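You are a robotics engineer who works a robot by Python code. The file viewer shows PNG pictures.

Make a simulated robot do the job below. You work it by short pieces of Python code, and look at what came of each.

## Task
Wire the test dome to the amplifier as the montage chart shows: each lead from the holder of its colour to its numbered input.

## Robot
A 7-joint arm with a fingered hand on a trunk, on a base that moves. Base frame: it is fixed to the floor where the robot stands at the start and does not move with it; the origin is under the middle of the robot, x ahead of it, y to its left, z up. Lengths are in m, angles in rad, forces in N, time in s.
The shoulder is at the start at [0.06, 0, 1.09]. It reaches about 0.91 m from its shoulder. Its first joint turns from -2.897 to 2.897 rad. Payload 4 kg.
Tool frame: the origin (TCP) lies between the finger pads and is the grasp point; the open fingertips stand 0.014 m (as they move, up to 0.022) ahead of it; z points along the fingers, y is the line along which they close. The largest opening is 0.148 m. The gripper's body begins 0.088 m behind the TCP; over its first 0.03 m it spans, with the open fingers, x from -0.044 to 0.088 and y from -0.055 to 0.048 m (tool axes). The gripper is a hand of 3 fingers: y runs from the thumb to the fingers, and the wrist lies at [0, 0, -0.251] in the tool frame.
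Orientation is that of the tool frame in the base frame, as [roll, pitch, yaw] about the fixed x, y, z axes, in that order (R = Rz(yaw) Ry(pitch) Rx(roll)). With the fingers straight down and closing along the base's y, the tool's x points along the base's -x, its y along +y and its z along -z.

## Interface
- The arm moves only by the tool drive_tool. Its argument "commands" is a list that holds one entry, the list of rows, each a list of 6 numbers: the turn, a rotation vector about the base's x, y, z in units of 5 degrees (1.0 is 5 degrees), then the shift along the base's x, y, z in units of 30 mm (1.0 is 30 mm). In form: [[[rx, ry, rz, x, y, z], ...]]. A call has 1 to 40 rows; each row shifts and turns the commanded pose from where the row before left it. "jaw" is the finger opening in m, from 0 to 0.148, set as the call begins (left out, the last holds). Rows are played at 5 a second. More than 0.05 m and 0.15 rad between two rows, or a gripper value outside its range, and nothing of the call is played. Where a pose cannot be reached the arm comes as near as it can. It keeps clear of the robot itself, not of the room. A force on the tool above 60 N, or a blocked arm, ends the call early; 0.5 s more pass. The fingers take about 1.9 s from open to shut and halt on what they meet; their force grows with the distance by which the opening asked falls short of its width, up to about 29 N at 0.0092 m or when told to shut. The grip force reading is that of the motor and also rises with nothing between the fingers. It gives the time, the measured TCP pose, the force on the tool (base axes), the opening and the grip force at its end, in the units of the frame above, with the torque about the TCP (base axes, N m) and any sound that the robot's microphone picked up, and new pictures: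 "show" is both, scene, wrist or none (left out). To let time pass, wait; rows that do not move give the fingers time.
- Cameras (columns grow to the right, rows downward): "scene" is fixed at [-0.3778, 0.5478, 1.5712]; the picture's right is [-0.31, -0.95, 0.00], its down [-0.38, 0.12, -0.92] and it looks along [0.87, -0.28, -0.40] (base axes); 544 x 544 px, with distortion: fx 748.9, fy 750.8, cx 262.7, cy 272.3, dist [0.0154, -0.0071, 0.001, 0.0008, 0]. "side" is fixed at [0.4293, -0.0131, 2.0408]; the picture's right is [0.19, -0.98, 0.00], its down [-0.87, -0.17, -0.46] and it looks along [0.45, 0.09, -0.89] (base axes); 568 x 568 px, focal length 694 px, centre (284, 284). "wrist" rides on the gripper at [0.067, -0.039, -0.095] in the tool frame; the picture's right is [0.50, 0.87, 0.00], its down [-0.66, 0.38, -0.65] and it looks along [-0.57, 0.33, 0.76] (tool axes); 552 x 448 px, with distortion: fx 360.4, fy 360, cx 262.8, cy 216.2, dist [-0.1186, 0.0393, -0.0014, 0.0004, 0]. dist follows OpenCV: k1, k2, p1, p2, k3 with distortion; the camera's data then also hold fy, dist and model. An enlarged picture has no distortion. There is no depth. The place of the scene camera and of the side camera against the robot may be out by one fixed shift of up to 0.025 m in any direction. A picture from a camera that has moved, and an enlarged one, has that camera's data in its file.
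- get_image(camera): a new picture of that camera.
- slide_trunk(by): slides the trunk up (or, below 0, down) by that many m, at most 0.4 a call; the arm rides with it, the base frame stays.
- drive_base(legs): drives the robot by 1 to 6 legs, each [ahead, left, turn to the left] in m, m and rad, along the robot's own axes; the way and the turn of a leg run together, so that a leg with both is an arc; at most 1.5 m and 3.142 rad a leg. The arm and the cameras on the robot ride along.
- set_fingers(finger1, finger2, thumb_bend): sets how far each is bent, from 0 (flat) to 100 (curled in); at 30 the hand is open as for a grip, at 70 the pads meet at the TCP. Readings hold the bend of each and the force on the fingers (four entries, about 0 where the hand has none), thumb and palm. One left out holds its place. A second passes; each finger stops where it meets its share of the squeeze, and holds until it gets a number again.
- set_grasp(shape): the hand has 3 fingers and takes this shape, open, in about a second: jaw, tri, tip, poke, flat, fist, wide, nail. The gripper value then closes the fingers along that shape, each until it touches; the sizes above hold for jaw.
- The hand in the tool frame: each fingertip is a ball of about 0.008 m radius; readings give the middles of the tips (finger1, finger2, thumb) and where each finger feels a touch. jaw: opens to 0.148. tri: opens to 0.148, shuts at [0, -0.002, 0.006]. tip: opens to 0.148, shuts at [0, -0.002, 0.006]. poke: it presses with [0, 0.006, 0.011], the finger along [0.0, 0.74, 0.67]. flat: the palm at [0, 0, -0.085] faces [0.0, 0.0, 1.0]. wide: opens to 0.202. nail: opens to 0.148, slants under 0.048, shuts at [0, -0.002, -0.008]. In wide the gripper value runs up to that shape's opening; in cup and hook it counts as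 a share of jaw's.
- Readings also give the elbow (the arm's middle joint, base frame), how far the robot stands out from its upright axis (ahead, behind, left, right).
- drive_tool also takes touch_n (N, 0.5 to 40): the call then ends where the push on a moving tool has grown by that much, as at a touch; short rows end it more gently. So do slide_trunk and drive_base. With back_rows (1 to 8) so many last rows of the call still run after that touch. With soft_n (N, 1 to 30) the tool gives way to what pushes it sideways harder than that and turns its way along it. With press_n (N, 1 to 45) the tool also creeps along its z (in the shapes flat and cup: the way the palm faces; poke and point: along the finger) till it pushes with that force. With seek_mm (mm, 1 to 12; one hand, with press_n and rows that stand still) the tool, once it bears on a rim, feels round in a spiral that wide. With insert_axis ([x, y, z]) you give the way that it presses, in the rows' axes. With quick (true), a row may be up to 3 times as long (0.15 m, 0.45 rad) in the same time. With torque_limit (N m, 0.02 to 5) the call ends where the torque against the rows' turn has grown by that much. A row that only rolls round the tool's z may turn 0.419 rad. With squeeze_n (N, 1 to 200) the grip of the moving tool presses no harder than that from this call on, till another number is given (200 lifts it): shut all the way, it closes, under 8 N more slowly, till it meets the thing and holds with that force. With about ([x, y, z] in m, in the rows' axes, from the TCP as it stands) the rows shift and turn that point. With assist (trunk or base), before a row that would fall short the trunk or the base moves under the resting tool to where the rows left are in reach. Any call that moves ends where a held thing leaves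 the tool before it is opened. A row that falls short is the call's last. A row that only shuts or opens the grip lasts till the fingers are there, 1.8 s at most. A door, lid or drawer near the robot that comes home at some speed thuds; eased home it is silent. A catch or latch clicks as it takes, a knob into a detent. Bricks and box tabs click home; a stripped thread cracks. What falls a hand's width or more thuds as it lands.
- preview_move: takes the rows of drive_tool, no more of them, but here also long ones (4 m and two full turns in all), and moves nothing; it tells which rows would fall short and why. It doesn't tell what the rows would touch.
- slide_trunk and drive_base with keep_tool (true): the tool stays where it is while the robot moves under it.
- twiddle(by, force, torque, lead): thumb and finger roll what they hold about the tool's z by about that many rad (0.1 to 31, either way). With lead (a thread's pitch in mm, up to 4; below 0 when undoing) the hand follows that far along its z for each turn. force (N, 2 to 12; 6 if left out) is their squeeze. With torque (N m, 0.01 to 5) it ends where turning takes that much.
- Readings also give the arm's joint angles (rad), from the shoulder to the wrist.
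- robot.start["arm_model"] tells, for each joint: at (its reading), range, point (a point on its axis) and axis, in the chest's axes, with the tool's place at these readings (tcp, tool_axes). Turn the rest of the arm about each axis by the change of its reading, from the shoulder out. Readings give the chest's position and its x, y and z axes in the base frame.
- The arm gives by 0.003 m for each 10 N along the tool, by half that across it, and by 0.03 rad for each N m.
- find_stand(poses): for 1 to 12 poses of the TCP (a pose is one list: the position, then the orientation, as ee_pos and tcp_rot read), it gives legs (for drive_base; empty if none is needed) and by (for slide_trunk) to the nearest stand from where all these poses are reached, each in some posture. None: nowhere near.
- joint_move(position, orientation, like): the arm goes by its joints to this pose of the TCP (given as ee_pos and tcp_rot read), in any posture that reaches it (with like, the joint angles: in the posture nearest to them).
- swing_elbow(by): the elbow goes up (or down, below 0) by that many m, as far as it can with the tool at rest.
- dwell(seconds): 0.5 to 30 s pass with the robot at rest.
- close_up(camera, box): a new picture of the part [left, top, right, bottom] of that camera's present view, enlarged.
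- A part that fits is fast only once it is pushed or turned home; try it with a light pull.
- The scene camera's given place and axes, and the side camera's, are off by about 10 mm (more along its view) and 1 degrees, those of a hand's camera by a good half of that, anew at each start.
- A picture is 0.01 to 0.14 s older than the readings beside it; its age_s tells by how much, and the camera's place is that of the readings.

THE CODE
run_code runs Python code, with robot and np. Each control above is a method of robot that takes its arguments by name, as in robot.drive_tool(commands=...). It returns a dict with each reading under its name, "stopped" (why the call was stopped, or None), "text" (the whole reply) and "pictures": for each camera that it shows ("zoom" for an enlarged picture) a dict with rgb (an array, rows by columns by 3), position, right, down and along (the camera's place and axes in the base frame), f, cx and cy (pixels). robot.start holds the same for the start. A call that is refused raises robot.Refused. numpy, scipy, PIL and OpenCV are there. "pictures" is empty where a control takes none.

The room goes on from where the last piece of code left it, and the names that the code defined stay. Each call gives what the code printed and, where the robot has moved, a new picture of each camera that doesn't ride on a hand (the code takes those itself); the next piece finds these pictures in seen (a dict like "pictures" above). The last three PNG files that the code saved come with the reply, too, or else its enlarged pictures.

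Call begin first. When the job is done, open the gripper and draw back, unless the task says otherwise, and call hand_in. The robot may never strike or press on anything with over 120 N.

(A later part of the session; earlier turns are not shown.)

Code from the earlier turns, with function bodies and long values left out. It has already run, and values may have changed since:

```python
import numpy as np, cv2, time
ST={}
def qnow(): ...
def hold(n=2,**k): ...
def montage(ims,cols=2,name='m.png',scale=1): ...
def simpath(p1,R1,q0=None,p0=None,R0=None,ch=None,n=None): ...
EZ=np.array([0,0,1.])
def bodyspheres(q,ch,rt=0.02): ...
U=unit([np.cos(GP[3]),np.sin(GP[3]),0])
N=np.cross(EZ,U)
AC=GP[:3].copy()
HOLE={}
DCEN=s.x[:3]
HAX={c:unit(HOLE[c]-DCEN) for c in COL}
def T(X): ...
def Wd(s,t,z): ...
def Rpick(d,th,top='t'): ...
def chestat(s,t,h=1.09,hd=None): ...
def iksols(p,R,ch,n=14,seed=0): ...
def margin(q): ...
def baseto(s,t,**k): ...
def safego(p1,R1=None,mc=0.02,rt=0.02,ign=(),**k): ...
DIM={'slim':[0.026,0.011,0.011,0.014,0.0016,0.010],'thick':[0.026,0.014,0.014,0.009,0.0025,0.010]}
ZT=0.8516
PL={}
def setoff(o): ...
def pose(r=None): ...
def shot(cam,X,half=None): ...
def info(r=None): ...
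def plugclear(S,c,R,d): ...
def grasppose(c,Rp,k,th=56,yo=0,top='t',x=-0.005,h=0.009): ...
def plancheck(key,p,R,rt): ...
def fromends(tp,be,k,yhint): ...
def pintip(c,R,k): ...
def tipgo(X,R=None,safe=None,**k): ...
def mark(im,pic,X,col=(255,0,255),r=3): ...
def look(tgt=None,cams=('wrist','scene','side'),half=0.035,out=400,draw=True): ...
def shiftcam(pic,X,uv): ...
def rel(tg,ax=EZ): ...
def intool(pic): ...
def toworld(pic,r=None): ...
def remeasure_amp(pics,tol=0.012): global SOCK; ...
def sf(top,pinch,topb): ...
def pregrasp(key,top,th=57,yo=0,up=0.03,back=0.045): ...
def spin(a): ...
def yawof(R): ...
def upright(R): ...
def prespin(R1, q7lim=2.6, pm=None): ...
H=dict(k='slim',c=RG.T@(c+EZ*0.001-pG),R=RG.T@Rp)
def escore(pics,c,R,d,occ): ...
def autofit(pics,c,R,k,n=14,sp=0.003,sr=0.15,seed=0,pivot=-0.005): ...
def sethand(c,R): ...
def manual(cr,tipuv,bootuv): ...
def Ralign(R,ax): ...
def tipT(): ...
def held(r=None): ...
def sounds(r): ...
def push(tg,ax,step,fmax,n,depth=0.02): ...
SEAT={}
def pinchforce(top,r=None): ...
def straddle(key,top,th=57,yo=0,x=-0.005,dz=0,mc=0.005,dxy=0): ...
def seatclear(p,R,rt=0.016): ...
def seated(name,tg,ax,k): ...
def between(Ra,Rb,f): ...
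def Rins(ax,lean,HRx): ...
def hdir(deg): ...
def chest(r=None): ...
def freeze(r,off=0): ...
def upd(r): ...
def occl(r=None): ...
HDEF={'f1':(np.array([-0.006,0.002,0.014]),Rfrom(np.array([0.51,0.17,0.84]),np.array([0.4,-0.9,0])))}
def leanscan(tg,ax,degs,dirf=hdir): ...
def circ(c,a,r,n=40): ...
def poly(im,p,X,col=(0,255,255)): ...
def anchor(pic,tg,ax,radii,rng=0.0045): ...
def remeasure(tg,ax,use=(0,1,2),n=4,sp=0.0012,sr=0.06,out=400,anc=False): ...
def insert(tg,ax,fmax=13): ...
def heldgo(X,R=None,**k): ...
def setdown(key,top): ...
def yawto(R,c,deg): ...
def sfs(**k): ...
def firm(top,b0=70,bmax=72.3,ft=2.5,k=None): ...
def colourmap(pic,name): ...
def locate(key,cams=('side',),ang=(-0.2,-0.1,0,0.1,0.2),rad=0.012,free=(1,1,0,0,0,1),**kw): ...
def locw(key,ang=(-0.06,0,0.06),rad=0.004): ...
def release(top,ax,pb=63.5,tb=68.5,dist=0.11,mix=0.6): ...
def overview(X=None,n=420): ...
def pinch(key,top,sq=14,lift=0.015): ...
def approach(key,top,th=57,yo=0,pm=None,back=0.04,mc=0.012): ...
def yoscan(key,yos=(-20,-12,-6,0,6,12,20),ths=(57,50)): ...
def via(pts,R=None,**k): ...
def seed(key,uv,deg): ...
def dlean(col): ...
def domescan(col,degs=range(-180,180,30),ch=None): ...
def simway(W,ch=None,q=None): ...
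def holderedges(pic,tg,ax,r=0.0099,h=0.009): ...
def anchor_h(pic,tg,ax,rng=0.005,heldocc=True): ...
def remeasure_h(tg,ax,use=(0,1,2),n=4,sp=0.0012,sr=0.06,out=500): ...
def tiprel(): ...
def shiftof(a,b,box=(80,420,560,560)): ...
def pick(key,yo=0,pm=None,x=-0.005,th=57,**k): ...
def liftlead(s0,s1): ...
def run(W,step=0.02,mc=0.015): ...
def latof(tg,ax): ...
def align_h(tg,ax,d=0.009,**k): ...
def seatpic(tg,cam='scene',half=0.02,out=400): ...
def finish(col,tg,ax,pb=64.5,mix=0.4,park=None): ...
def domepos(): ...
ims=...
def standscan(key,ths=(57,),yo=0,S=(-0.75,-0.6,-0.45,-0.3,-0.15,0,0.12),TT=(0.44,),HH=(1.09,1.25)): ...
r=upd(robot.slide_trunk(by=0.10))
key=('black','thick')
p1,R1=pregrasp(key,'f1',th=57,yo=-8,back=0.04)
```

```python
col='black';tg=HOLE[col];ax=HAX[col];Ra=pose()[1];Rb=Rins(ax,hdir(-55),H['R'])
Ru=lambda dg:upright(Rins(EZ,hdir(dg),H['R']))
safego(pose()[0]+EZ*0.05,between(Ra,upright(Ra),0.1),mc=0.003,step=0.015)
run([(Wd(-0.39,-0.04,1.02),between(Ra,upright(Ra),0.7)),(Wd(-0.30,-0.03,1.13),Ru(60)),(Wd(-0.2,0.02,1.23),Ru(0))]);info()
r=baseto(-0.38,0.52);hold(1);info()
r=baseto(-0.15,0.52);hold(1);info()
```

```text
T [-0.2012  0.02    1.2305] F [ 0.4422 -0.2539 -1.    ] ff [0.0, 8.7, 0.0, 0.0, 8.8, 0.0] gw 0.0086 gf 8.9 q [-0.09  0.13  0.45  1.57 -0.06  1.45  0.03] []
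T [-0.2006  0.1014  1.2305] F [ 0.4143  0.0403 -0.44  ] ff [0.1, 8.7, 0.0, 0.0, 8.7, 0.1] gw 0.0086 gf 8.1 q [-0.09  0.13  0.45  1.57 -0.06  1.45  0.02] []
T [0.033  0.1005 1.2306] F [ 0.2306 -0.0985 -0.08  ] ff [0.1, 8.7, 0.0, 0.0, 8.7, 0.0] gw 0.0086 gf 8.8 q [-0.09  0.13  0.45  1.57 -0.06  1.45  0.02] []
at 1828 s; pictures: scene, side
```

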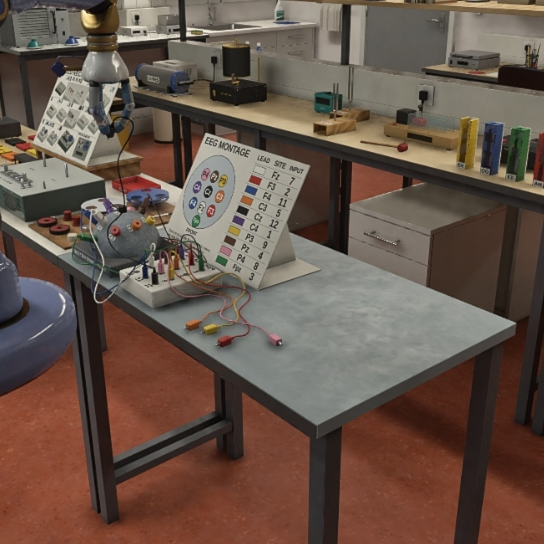

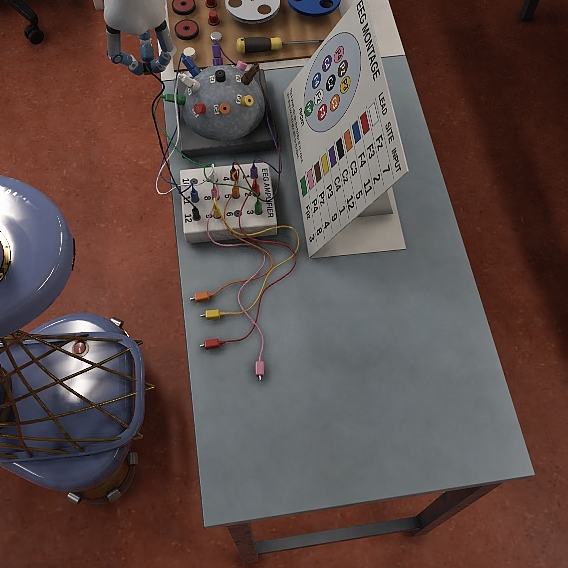

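```python
r=baseto(0.0,0.52);hold(1);r=baseto(0.12,0.50,keep_tool=True);hold(1);info();print(T(chest()[0]))
W=[(Wd(0.2,0.11,1.14),Ru(-30)),(Wd(0.21,0.07,1.10),between(Ru(-55),Rb,0.5)),(tg+ax*0.06-Rb@tipT(),Rb)]
simway(W);run(W,step=0.012);hold(2);info()
ims=remeasure(tg,ax,n=10,sp=0.002,sr=0.1);print(tiprel())
montage(ims+overview(DCEN+EZ*0.07-U*0.07+N*0.02,n=400),3)
```

```text
T [0.1758 0.1008 1.2317] F [-0.1936 -0.3253 -0.62  ] ff [0.1, 8.7, 0.1, 0.0, 8.7, 0.1] gw 0.0086 gf 8.4 q [ 0.11 -0.05  0.26  1.77  0.01  1.43 -0.34] []
[0.1205 0.5008 1.1551]
[0.2  0.11 1.14] e 0.000 [ 0.08 -0.02  0.32  2.02  0.01  1.14  0.26] {}
[0.21 0.07 1.1 ] e 0.000 [-0.04  0.35  0.32  1.72 -0.18  1.37  0.88] {}
[ 0.24 -0.02  1.08] e 0.000 [-0.2   0.9   0.27  0.97 -0.32  1.87  0.89] {}
T [ 0.235  -0.019   1.0743] F [-0.0095 -0.0284 -0.11  ] ff [0.0, 8.7, 0.1, 0.1, 8.7, 0.0] gw 0.0086 gf 9.1 q [-0.22  0.89  0.23  0.97 -0.29  1.86  0.89] []
hand c [-0.0021 -0.0032  0.0089] x [0.4768 0.2249 0.8498] alpha 31.8
fit (0.61, 0.91) rel (array([ 2.2,  0.6, 60.7]), 60.7, 1.8)
[[  4.3  -2.8  17.5]
 [ -4.1 -12.2   0.2]
 [ -5.3  10.3  -0.4]]
at 1841 s; pictures: scene, side, m.png
```

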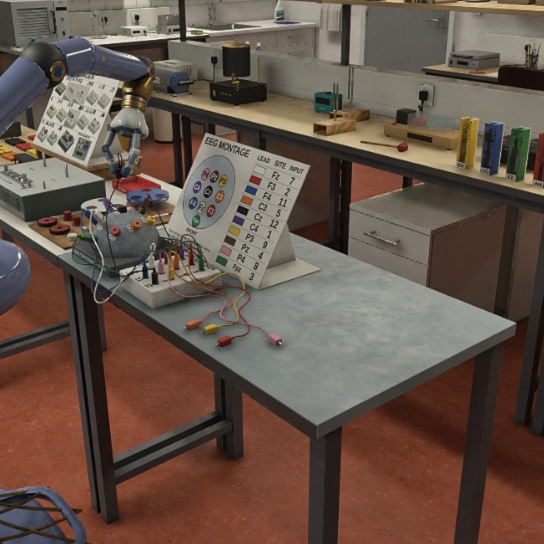

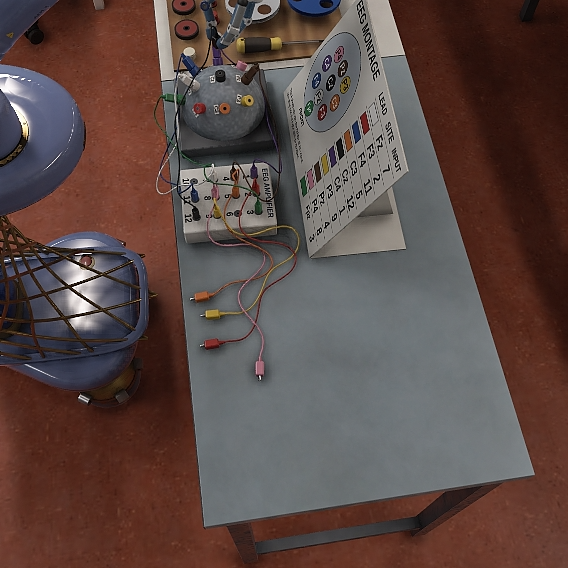

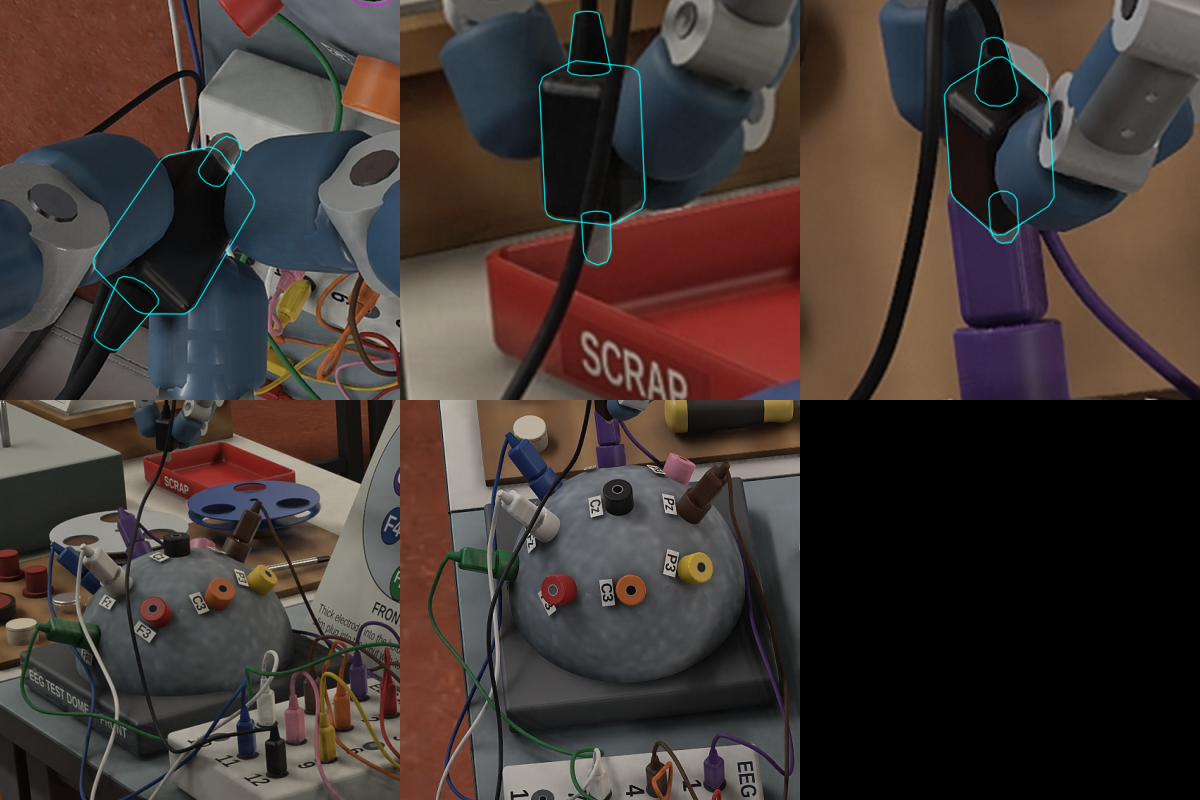

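```python
ims=align_h(tg,ax);montage(ims,3);info()
```

```text
anchor [([-0.3, -1.4], 0.87, 130), ([-0.5, 0.0], 0.79, 128), ([0.2, -0.2], 0.89, 122)]
hand c [-0.0041 -0.0027  0.0093] x [0.5102 0.2033 0.8357] alpha 33.3
use [0, 1, 2] fit (0.62, 0.9) rel (array([-1.9, -0.3,  9.2]), 9.2, 2.2) lat [-1.9 -0.3 -0. ]
T [ 0.2324 -0.0195  1.0224] F [-0.2377 -0.2367 -0.02  ] ff [0.0, 8.7, 0.0, 0.0, 8.8, 0.1] gw 0.0086 gf 8.7 q [-0.22  0.92  0.22  1.08 -0.3   1.71  0.92] []
at 1844 s; pictures: scene, side, m.png
```

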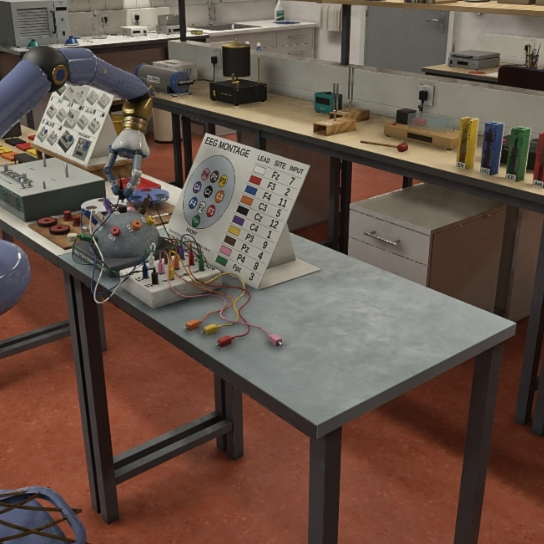

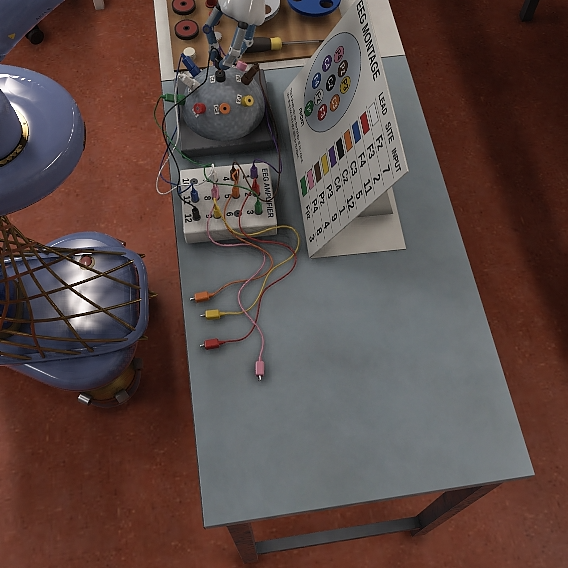

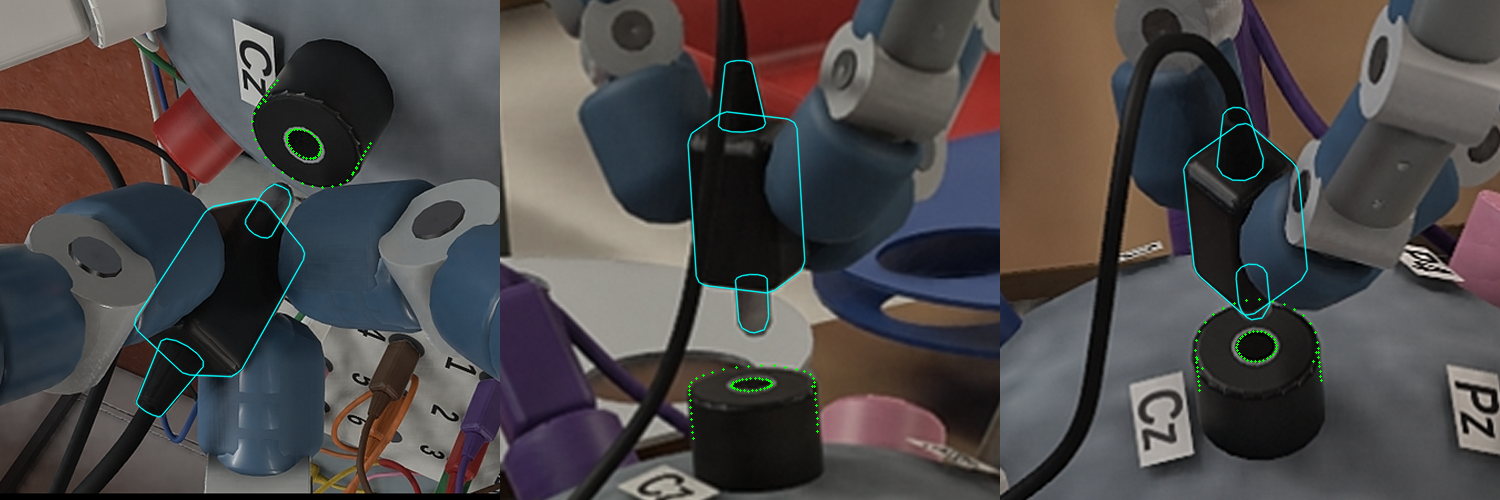

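```python
i1=align_h(tg,ax,d=0.005,n=6)
if latof(tg,ax)<2.0:
    ok,ims=finish(col,tg,ax,pb=64,mix=0.4,park=Wd(0.15,0.12,1.22));montage(ims,3)
else:montage(i1,3)
```

```text
anchor [([-0.8, -1.5], 0.88, 107), ([-0.5, -0.2], 0.76, 128), ([0.2, -0.2], 0.82, 118)]
hand c [-0.0041 -0.002   0.0094] x [0.5004 0.2089 0.8402] alpha 32.8
use [0, 1, 2] fit (0.59, 0.93) rel (array([-0.5,  0.4,  4.9]), 4.9, 0.8) lat [-0.5  0.5  0. ]
(array([0.7, 0.1, 1.7]), 1.7, 0.4)
(array([-0.1, -0.7, -0.1]), -0.0, 0.3) Fax 0.8 lat 0.6 0.0 8.7 8.1  
(array([ 0.9, -0.8, -1.3]), -1.3, 0.3) Fax 1.7 lat 0.9 0.1 8.7 8.2  
(array([ 1.1, -1.1, -2.2]), -2.2, 0.4) Fax 2.1 lat 0.9 0.0 8.8 8.2  
(array([ 0.3, -0.4, -4.6]), -4.6, 0.3) Fax 4.0 lat 0.6 0.0 9.1 8.9  
(array([ 0.5, -1. , -5.1]), -5.1, 0.3) Fax 6.6 lat 1.0 0.1 9.4 8.9  
(array([ 0.6, -0.8, -7.2]), -7.2, 0.3) Fax 6.0 lat 1.3 0.0 9.6 9.5  
(array([  0.9,  -0.8, -10.1]), -10.1, 0.2) Fax 6.6 lat 1.5 0.0 9.6 9.1 snap 
snap True
(array([  1. ,  -1.5, -10.4]), -10.4, 0.3) Fax 7.4 lat 1.1 0.0 9.0 9.6  
T [ 0.2365 -0.0201  1.0031] F [0.2234 0.9798 7.4   ] ff [0.0, 9.0, 0.1, 0.0, 9.6, 0.1] gw 0.0084 gf 9.7 q [-0.24  0.96  0.2   1.08 -0.31  1.69  0.94] []
opened [-0.4753 -0.4734  0.8   ] [0.1, 0.0, 0.0, 0.0, 0.0, 0.0]
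up None [ 0.0331  0.7273 -0.2   ] 
up None [ 0.6954 -0.1279 -0.1   ] 
released True
ik err 0.04254656457851735
PREVIEW: would fall short: row 1, 2, 3 (row 1: joint 6 at its end (1 is at the shoulder); short by 0.018 m and 0.0 rad; no clear posture reaches the last pose from here; it does with the base 0.1 m ahead and 0.0 to the left; it does with the tool turned by [-0.105, -0.506, -0.105] rad about the base axes; with assist the robot looks for a place from which the rows are in reach)
fingertips at the last pose, as now bent (base frame): [[1.414, 0.27, 1.16], [1.38, 0.274, 1.181], [1.405, 0.305, 1.178]]
Traceback (most recent call last):
  File "code192", line 3, in <module>
    ok,ims=finish(col,tg,ax,pb=64,mix=0.4,park=Wd(0.15,0.12,1.22));montage(ims,3)
           ~~~~~~^^^^^^^^^^^^^^^^^^^^^^^^^^^^^^^^^^^^^^^^^^^^^^^^^
  File "code170", line 10, in finish
    safego(pose()[0]+EZ*0.07);safego(park if park is not None else Wd(-0.05,0.12,1.18),upright(pose()[1]));hold(1)
    ~~~~~~^^^^^^^^^^^^^^^^^^^
RuntimeError: preview
at 1864 s; pictures: scene, side, 2428_zoom.png, 2429_zoom.png, 2430_zoom.png
```

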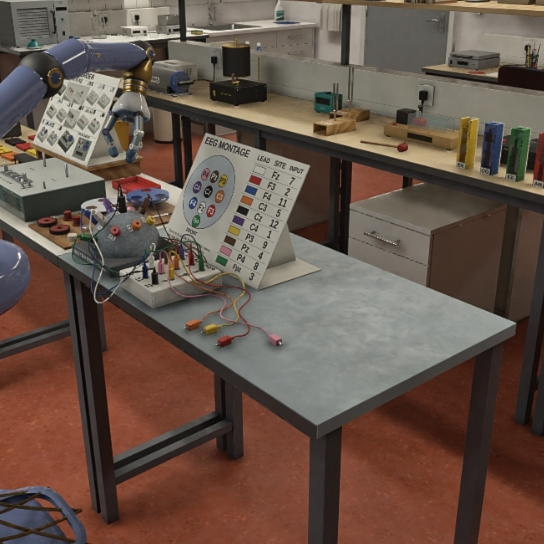

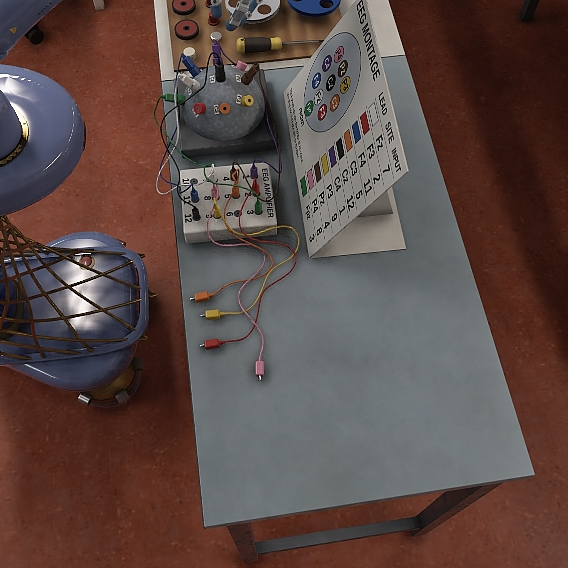

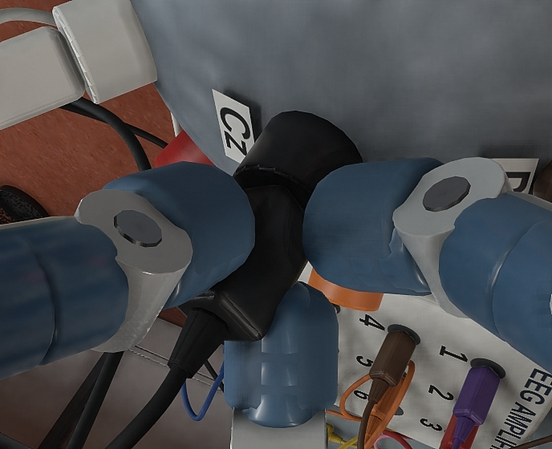

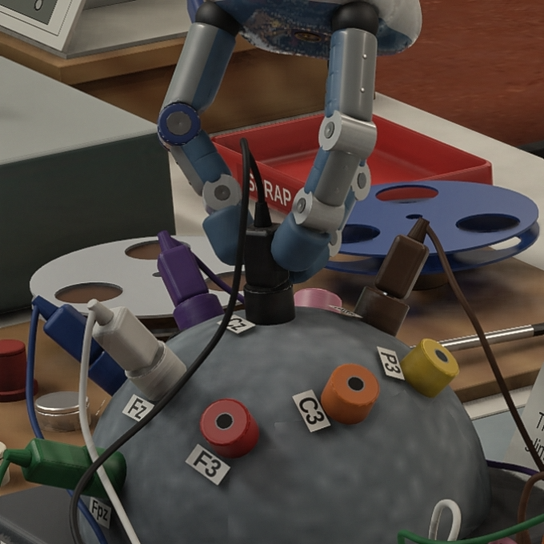

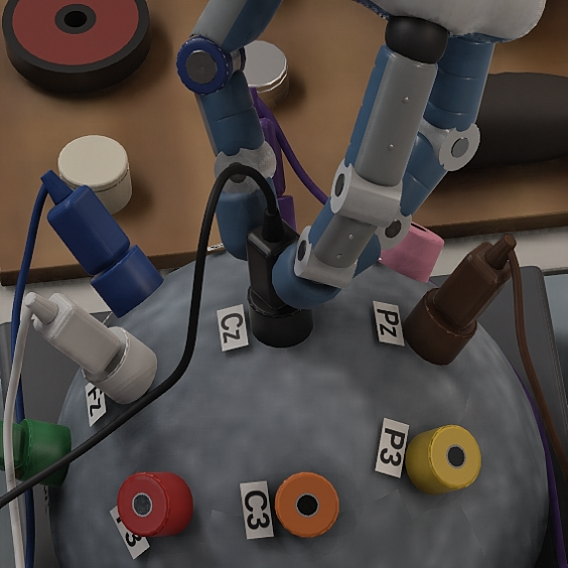

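```python
safego(pose()[0]+EZ*0.03+N*0.02,upright(pose()[1]));safego(Wd(0.12,0.06,1.2));hold(1)
key=('pink','thick');ims=locate(key,ang=(-0.2,-0.1,0,0.1,0.2))
standscan(key,S=(-0.45,-0.3,-0.15,0),TT=(0.5,),HH=(1.15,))
domescan('pink',degs=range(-180,180,20),ch=chestat(0.2,0.46,1.15))
montage([shot('side',Wd(-0.17,-0.02,ZT),100),shot('scene',Wd(-0.1,-0.02,ZT+0.03),85)],2)
```

```text
('pink', 'thick') at [-0.3504 -0.0249  0.8586] moved [-0.9  1.7  0. ] dir 172 edge 0.71 col 0.76
('pink', 'thick') 57 ({}, {'table': 0.0011})
   -0.45 0.5 1.15 margin 0.34 [-0.43  1.29  0.27  1.09  2.23 -1.66  0.58]
   -0.3 0.5 1.15 margin 0.58 [-0.16  1.14  0.23  1.46  2.07 -1.43  0.62]
   -0.15 0.5 1.15 margin 0.76 [ 0.1   1.09  0.18  1.59  1.86 -1.25  0.57]
   0 0.5 1.15 margin 0.95 [ 0.3   1.11  0.04  1.5   1.76 -1.05  0.42]
-180 handdir [ 0.7  -0.69  0.17] holders 0.033 seat 0.034 {'domebase': 0.028, 'next': -0.014} 0 
-160 handdir [ 0.82 -0.54  0.2 ] holders 0.032 seat 0.031 {'domebase': 0.029, 'next': 0.007} 0 
-140 handdir [ 0.88 -0.38  0.27] holders 0.032 seat 0.029 {'domebase': 0.039, 'next': 0.023, 'nextchart': 0.026} 0 
-120 handdir [ 0.9  -0.23  0.37] holders 0.031 seat 0.033 {'next': 0.034, 'nextchart': 0.026} 5 [-0.8  1.4 -0.6  0.9 -0.3  1.8 -0.5]
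-100 handdir [ 0.86 -0.1   0.5 ] holders 0.024 seat 0.023 {} 4 [-0.9  1.2 -0.5  1.2 -0.3  1.5 -0.7]
-80 handdir [ 0.77 -0.01  0.64] holders 0.016 seat 0.008 {} 4 [-0.8  1.  -0.5  1.4 -0.4  1.3 -0.9]
-60 handdir [0.64 0.03 0.77] holders 0.012 seat -0.001 {} 4 [-0.8  0.8 -0.4  1.5 -0.4  1.1 -1.2]
-40 handdir [0.48 0.01 0.88] holders 0.016 seat 0.009 {} 2 [-0.6  0.7 -0.3  1.6 -0.3  1.  -1.6]
-20 handdir [ 0.32 -0.06  0.94] holders 0.024 seat 0.022 {} 2 [-0.5  0.7 -0.2  1.6 -0.2  1.  -2. ]
0 handdir [ 0.18 -0.17  0.97] holders 0.028 seat 0.029 {} 5 [ 0.2  0.8  0.7  1.5 -0.6  1.3 -2.1]
20 handdir [ 0.06 -0.32  0.94] holders 0.020 seat 0.018 {} 5 [ 0.3  1.   0.8  1.3 -0.6  1.4 -2.5]
40 handdir [-0.01 -0.48  0.88] holders 0.013 seat 0.003 {} 5 [-0.5  1.1 -0.9  1.1  0.7  1.7  2.7]
60 handdir [-0.02 -0.64  0.77] holders 0.010 seat -0.003 {'chart': 0.008, 'chartprop': 0.016} 3 [-0.1  1.2  0.2  0.8 -0.   1.9  2.9]
80 handdir [ 0.02 -0.77  0.64] holders 0.015 seat 0.009 {'chart': -0.024, 'chartprop': -0.001} 0 
100 handdir [ 0.11 -0.86  0.5 ] holders 0.023 seat 0.022 {'chart': -0.035, 'chartprop': 0.012} 0 
120 handdir [ 0.24 -0.9   0.37] holders 0.029 seat 0.031 {'chart': -0.002, 'chartprop': 0.024} 0 
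140 handdir [ 0.39 -0.88  0.27] holders 0.032 seat 0.032 {'chart': 0.009, 'chartprop': 0.039, 'next': 0.007} 0 
160 handdir [ 0.55 -0.81  0.2 ] holders 0.032 seat 0.032 {'domebase': 0.033, 'chart': 0.029, 'next': -0.024} 0
at 1867 s; pictures: scene, side, m.png
```

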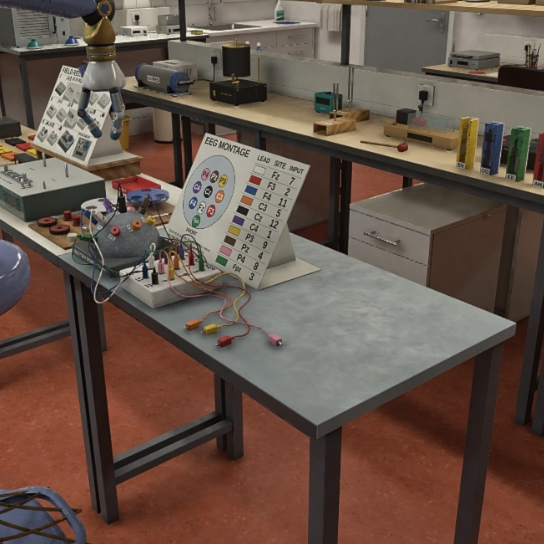

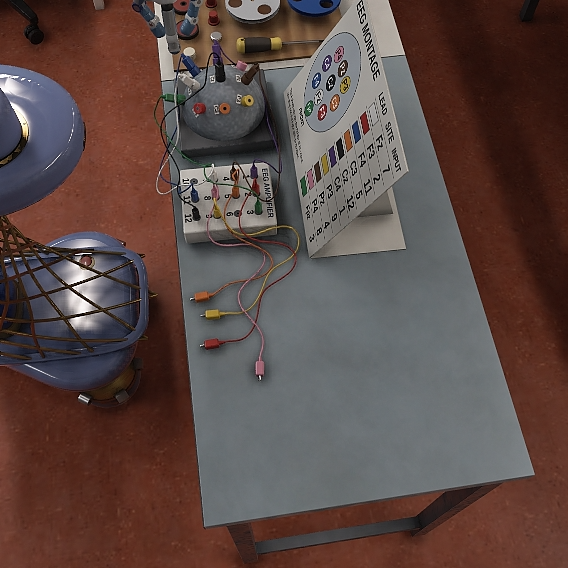

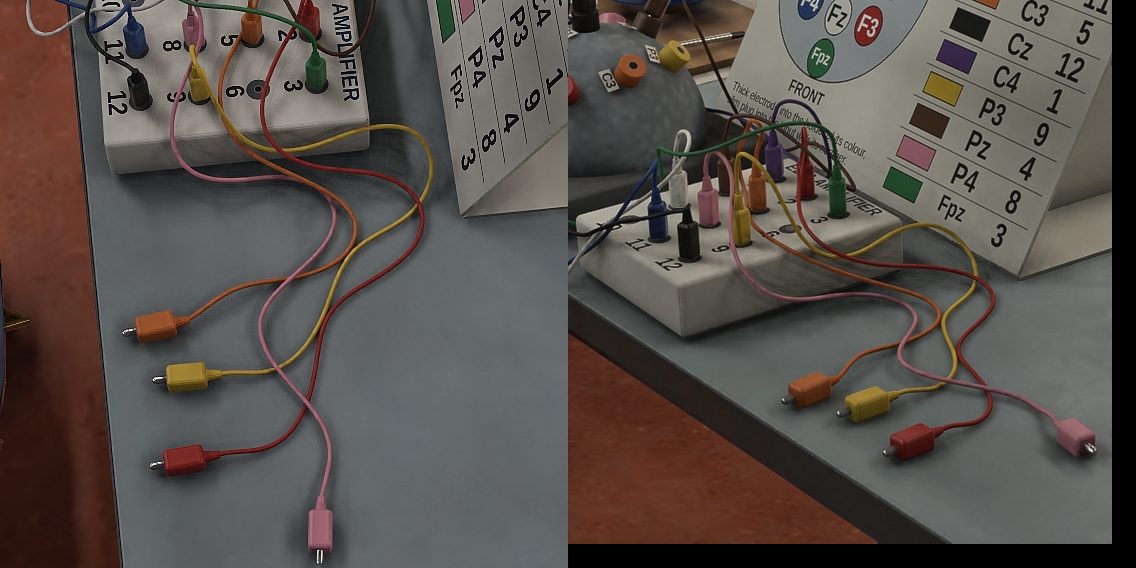

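```python
r=baseto(-0.25,0.50);hold(1);print(T(chest()[0]))
def Rp_(dg,th):return Rpick(hdir(dg),np.radians(th),'f1')
prespin(Rp_(110,57),pm=Wd(-0.33,-0.03,1.08));info()
p1,R1=pregrasp(key,'f1',th=57,yo=0,back=0.035)
W=[(Wd(-0.34,-0.02,1.04),Rp_(125,30)),(Wd(-0.34,-0.02,1.0),Rp_(150,50)),(p1+EZ*0.035,R1),(p1,R1)]
simway(W)
def seatpath(W):
    q=qnow();m=9
    for p,R in W:
        qs,e=simpath(p,R,q0=q);q=qs[-1]
        for qq in qs:
            S=bodyspheres(qq,chest());m=min(m,min(plugclear(S,c+EZ*0.025,Rp,DIM[k]) for c,Rp,k in SEAT.values()))
    return m
print(seatpath(W))
```

```text
[-0.2361  0.5002  1.1542]
T [-0.3297 -0.0309  1.0801] F [-0.7915 -0.4727  0.    ] ff [0.0, 0.0, 0.0, 0.0, 0.1, 0.0] gw 0.0303 gf 0.1 q [ 0.52  0.47  0.44  1.6  -0.21  1.12 -2.48] []
check ({}, {'table': 0.0014})
[-0.34 -0.02  1.04] e 0.000 [ 0.26  0.79  0.35  1.28 -0.52  1.59 -2.54] {}
[-0.34 -0.02  1.  ] e 0.000 [ 0.06  0.92  0.29  1.36 -0.84  1.62 -2.66] {}
[-0.31 -0.03  0.94] e 0.000 [-0.08  0.99  0.27  1.54 -1.1   1.45 -2.6 ] {}
[-0.31 -0.03  0.9 ] e 0.000 [-0.09  1.07  0.25  1.51 -1.12  1.42 -2.56] {'table': 0.031}
0.045630324168391544
at 1877 s; pictures: scene, side
```

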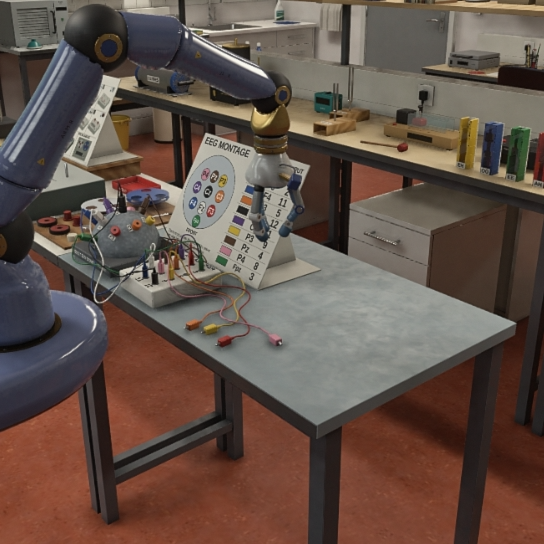

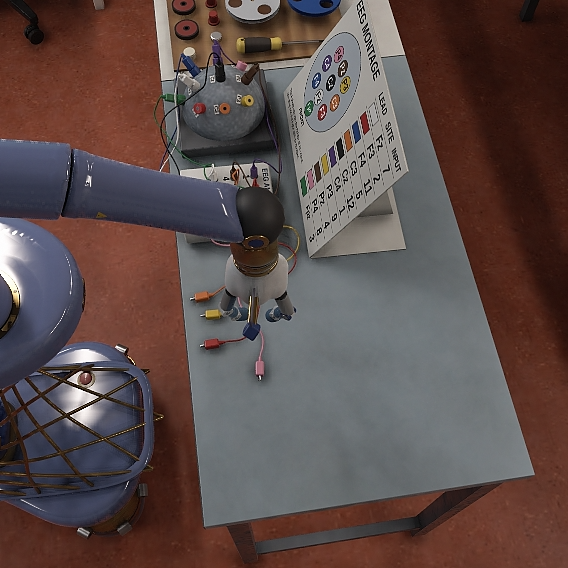

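```python
hold(1,jaw=0.027);run(W,mc=0.012);hold(2);info()
def pick2(key,yo=0,x=-0.005,th=57):
    ims=locw(key);assert ST['locq'][0]>0.4 and ST['locq'][2]<0.006,ST['locq']
    ok=straddle(key,'f1',th,yo,x=x);print('straddled',ok)
    if ok:
        ok=pinch(key,'f1');print('held',ok);H['c'],H['R']=HDEF['thick']
    ims+=look()[2] if ok else [cv2.resize(shot(cm,PL[key][0])['rgb'],(400,400)) for cm in('wrist','scene','side')]
    info();montage(ims,4);return ok
ok=pick2(key)
```

```text
T [-0.3098 -0.0291  0.9007] F [-0.2717  0.1334  0.39  ] ff [0.1, 0.0, 0.1, 0.1, 0.1, 0.0] gw 0.0263 gf 0.1 q [-0.1   1.07  0.24  1.52 -1.11  1.42 -2.56] []
('pink', 'thick') at [-0.3513 -0.0247  0.8566] moved [-1.   0.1  0. ] dir 174 edge 0.68 col 0.6
straddle tips z [0.8582 0.8587] touch [None, None, array([-0.3515, -0.0408,  0.8487])] [0.1, 0.2, 0.0, 0.0, 0.8, 0.0]
straddled True
narrow ([3.7, 3.8], 0.1)
shut ([8.6, 8.1], 2.0) [[0.0047, 0.0034, 0.0007], [-0.0112, 0.009, 0.0054], [-0.0003, -0.0153, 0.0051]]
frozen ([8.7, 8.9], 0.0) [None, array([-0.3454, -0.018 ,  0.8614]), array([-0.3466, -0.0333,  0.8598])]
lifted ([8.7, 8.9], 0.1) [[0.0127, 0.0074, 0.0029], [-0.0112, 0.009, 0.0054], [-0.0003, -0.0153, 0.0051]] 
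held True
T [-0.3468 -0.0249  0.8836] F [-0.168  -0.2179 -0.08  ] ff [0.1, 8.7, 0.0, 0.0, 8.9, 0.1] gw 0.0107 gf 8.4 q [-0.06  1.07  0.2   1.59 -1.18  1.32 -2.54] []
at 1900 s; pictures: scene, side, m.png
```

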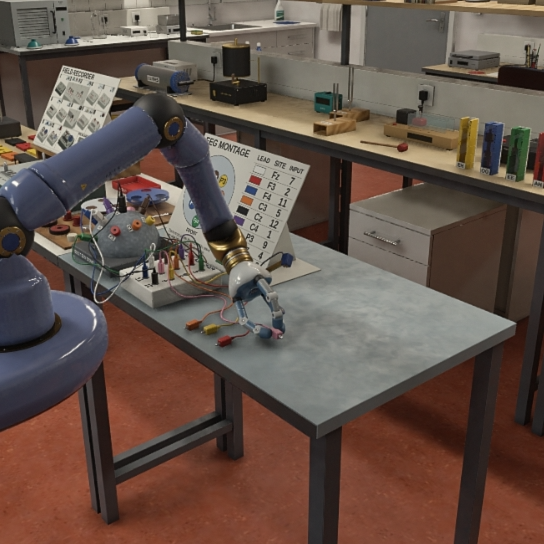

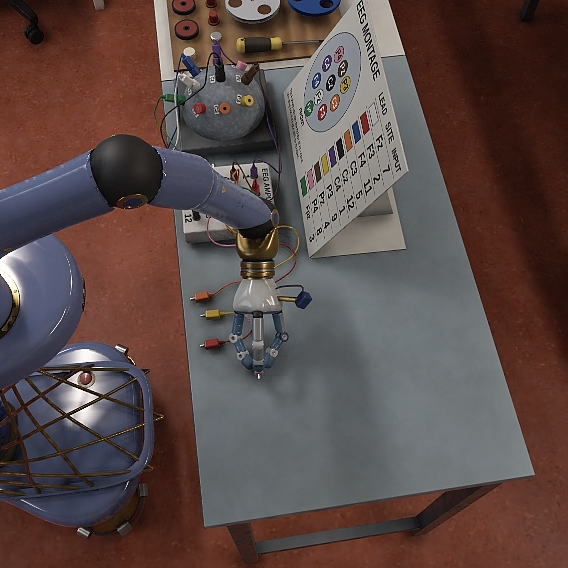

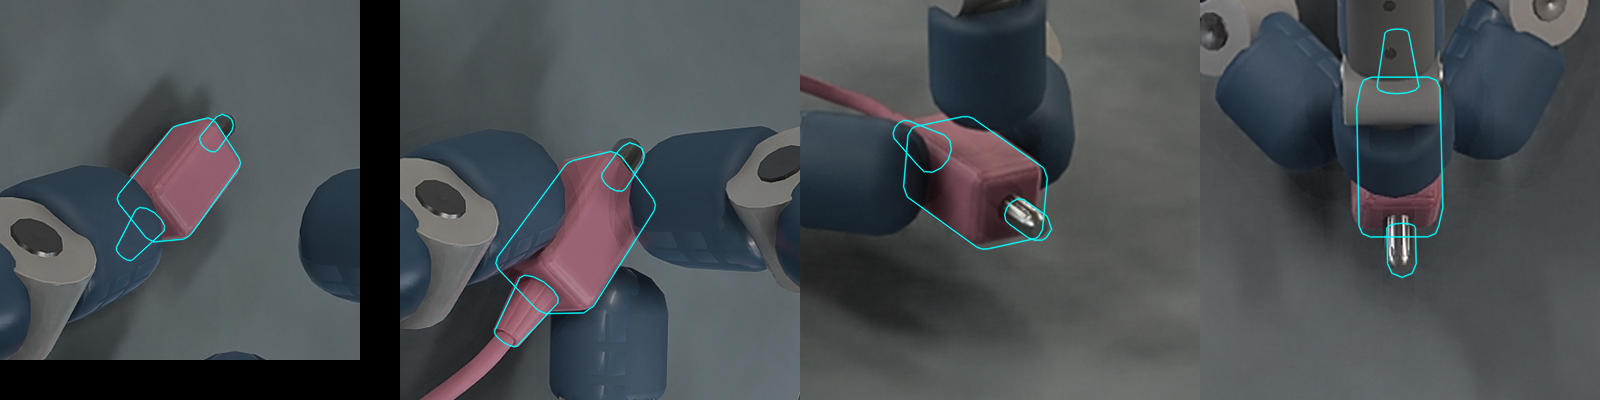

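```python
col='pink';tg=HOLE[col];ax=HAX[col];Rb=Rins(ax,dlean(col)(-5),H['R'])
safego(pose()[0]+EZ*0.06,mc=0.003,step=0.015)
W=[(Wd(-0.32,-0.02,1.03),Rp_(150,45)),(Wd(-0.24,-0.01,1.16),Rp_(125,15)),(Wd(-0.08,-0.01,1.28),Rp_(125,0))]
simway(W);run(W);hold(2);info()
montage(overview(AC+U*0.03+EZ*0.1,n=540),2)
```

```text
[-0.32 -0.02  1.03] e 0.000 [ 0.05  0.82  0.29  1.38 -0.76  1.6  -2.7 ] {}
[-0.24 -0.01  1.16] e 0.000 [ 0.2   0.48  0.41  1.34 -0.29  1.59 -2.5 ] {}
[-0.08 -0.01  1.28] e 0.000 [-0.02  0.42  0.51  1.06 -0.2   1.71 -2.24] {}
T [-0.0802 -0.0096  1.2789] F [ 0.411  -0.0641 -0.18  ] ff [0.1, 8.5, 0.0, 0.1, 8.5, 0.1] gw 0.0107 gf 8.8 q [-0.02  0.41  0.5   1.07 -0.2   1.7  -2.24] []
at 1908 s; pictures: scene, side, m.png
```

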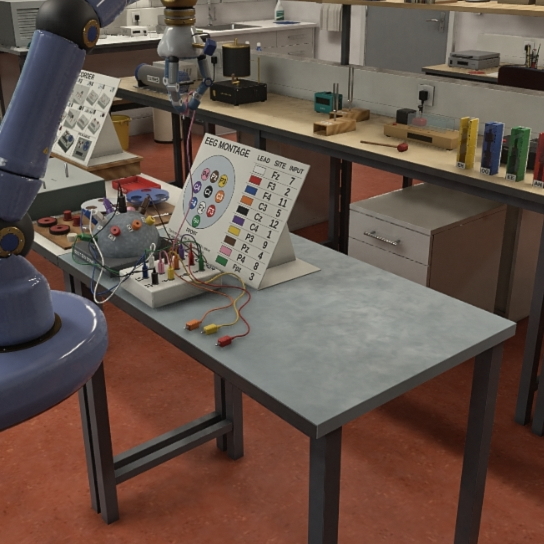

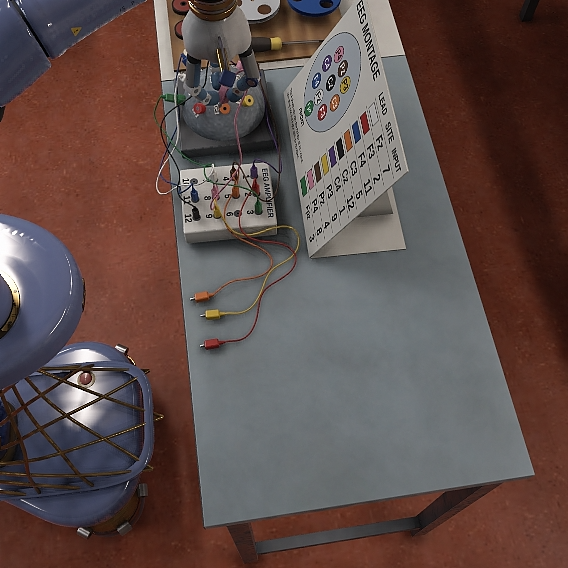

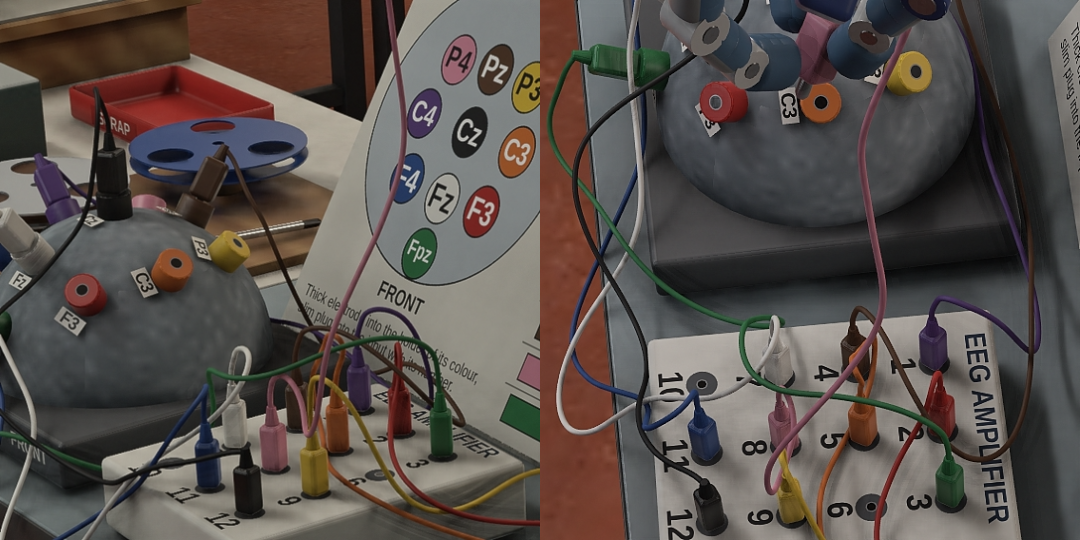

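```python
run([(Wd(-0.08,-0.04,1.26),Rp_(125,0))])
r=baseto(-0.05,0.46);hold(1);r=baseto(0.2,0.46,keep_tool=True);hold(1);info();print(T(chest()[0]))
Ra=pose()[1]
W=[(Wd(0.2,-0.15,1.15),between(Ra,Rb,0.5)),(Wd(0.29,-0.17,1.04),Rb),(tg+ax*0.05-Rb@tipT(),Rb)]
simway(W);print(seatpath(W))
```

```text
T [ 0.105  -0.0808  1.2606] F [-0.2403  0.0068 -0.46  ] ff [0.0, 8.5, 0.0, 0.0, 8.5, 0.1] gw 0.0107 gf 8.7 q [ 0.44  0.44  0.4   1.06 -0.17  1.67 -2.79] []
[0.2016 0.4594 1.1546]
[ 0.2  -0.15  1.15] e 0.000 [ 0.14  0.72  0.38  0.96 -0.34  1.59 -2.57] {}
[ 0.29 -0.17  1.04] e 0.000 [-0.1   0.99  0.34  0.82 -0.44  1.58 -2.43] {'chart': 0.036}
[ 0.32 -0.1   1.01] e 0.000 [-0.1   0.78  0.37  1.3  -0.41  1.34 -2.26] {}
0.05091419590007288
at 1918 s; pictures: scene, side
```

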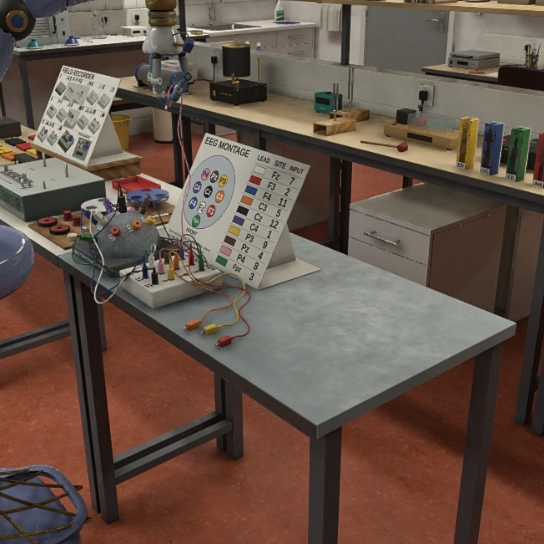

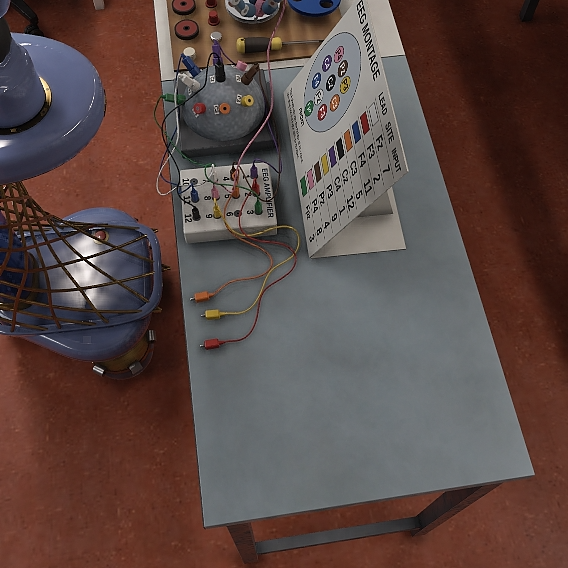

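```python
def runs(W,step=0.012,mc=0.015,tn=3):
    for p,R in W:
        r=safego(p,R,step=step,mc=mc,touch_n=tn);assert not r['stopped']
runs(W);hold(2);info()
ims=remeasure(tg,ax,n=8,sp=0.002,sr=0.08);print(tiprel())
montage(ims+overview(DCEN+EZ*0.06-U*0.07-N*0.03,n=400),3)
```

```text
T [ 0.3206 -0.0992  1.0138] F [-0.0884  0.0824  0.35  ] ff [0.1, 8.3, 0.0, 0.0, 8.6, 0.0] gw 0.0107 gf 8.3 q [-0.1   0.79  0.36  1.29 -0.41  1.35 -2.26] []
hand c [-0.0032 -0.0027  0.0114] x [0.5103 0.2484 0.8234] alpha 34.6
fit (0.75, 0.78) rel (array([ 24.9, -27.1,  33.8]), 50.0, 2.4)
[[  3.6  -0.4  20.4]
 [ -6.1 -13.8   2.9]
 [ -6.8  12.7   0.1]]
at 1935 s; pictures: scene, side, m.png
```

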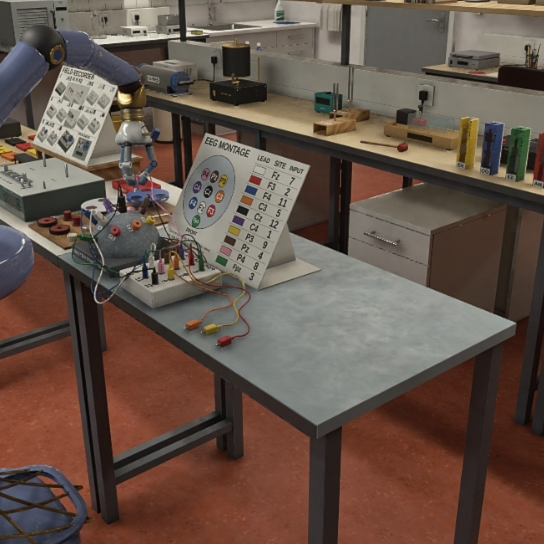

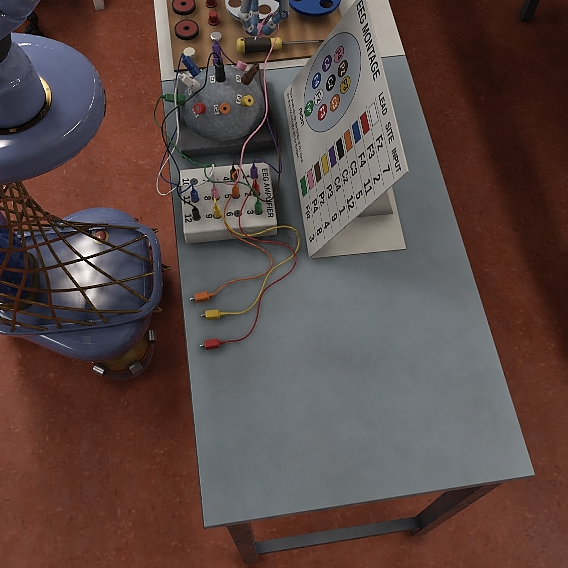

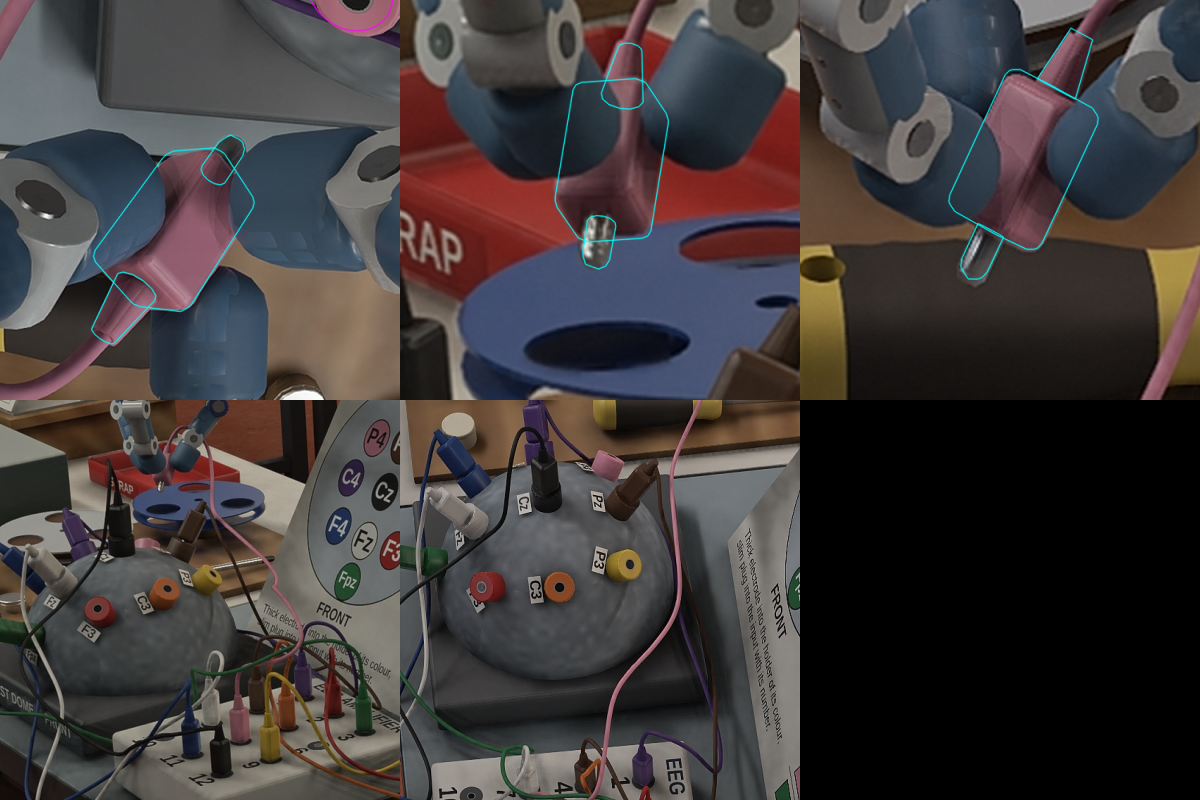

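```python
ims=align_h(tg,ax);montage(ims,3);info()
```

```text
anchor [([1.4, 0.9], 0.75, 129), ([-1.3, -1.3], 0.84, 46), ([-1.6, -0.3], 0.79, 62)]
hand c [-0.0045 -0.0037  0.013 ] x [0.4788 0.2378 0.8451] alpha 32.3
use [0, 1, 2] fit (0.75, 0.89) rel (array([ 5.8, -6. ,  4.4]), 9.1, 2.1) lat [ 1.1 -1.3 -1.8]
T [ 0.2995 -0.0764  0.9874] F [-0.2755 -0.1923 -0.14  ] ff [0.0, 8.5, 0.1, 0.0, 8.6, 0.1] gw 0.0107 gf 8.9 q [-0.03  0.73  0.36  1.49 -0.4   1.18 -2.24] []
at 1938 s; pictures: scene, side, m.png
```

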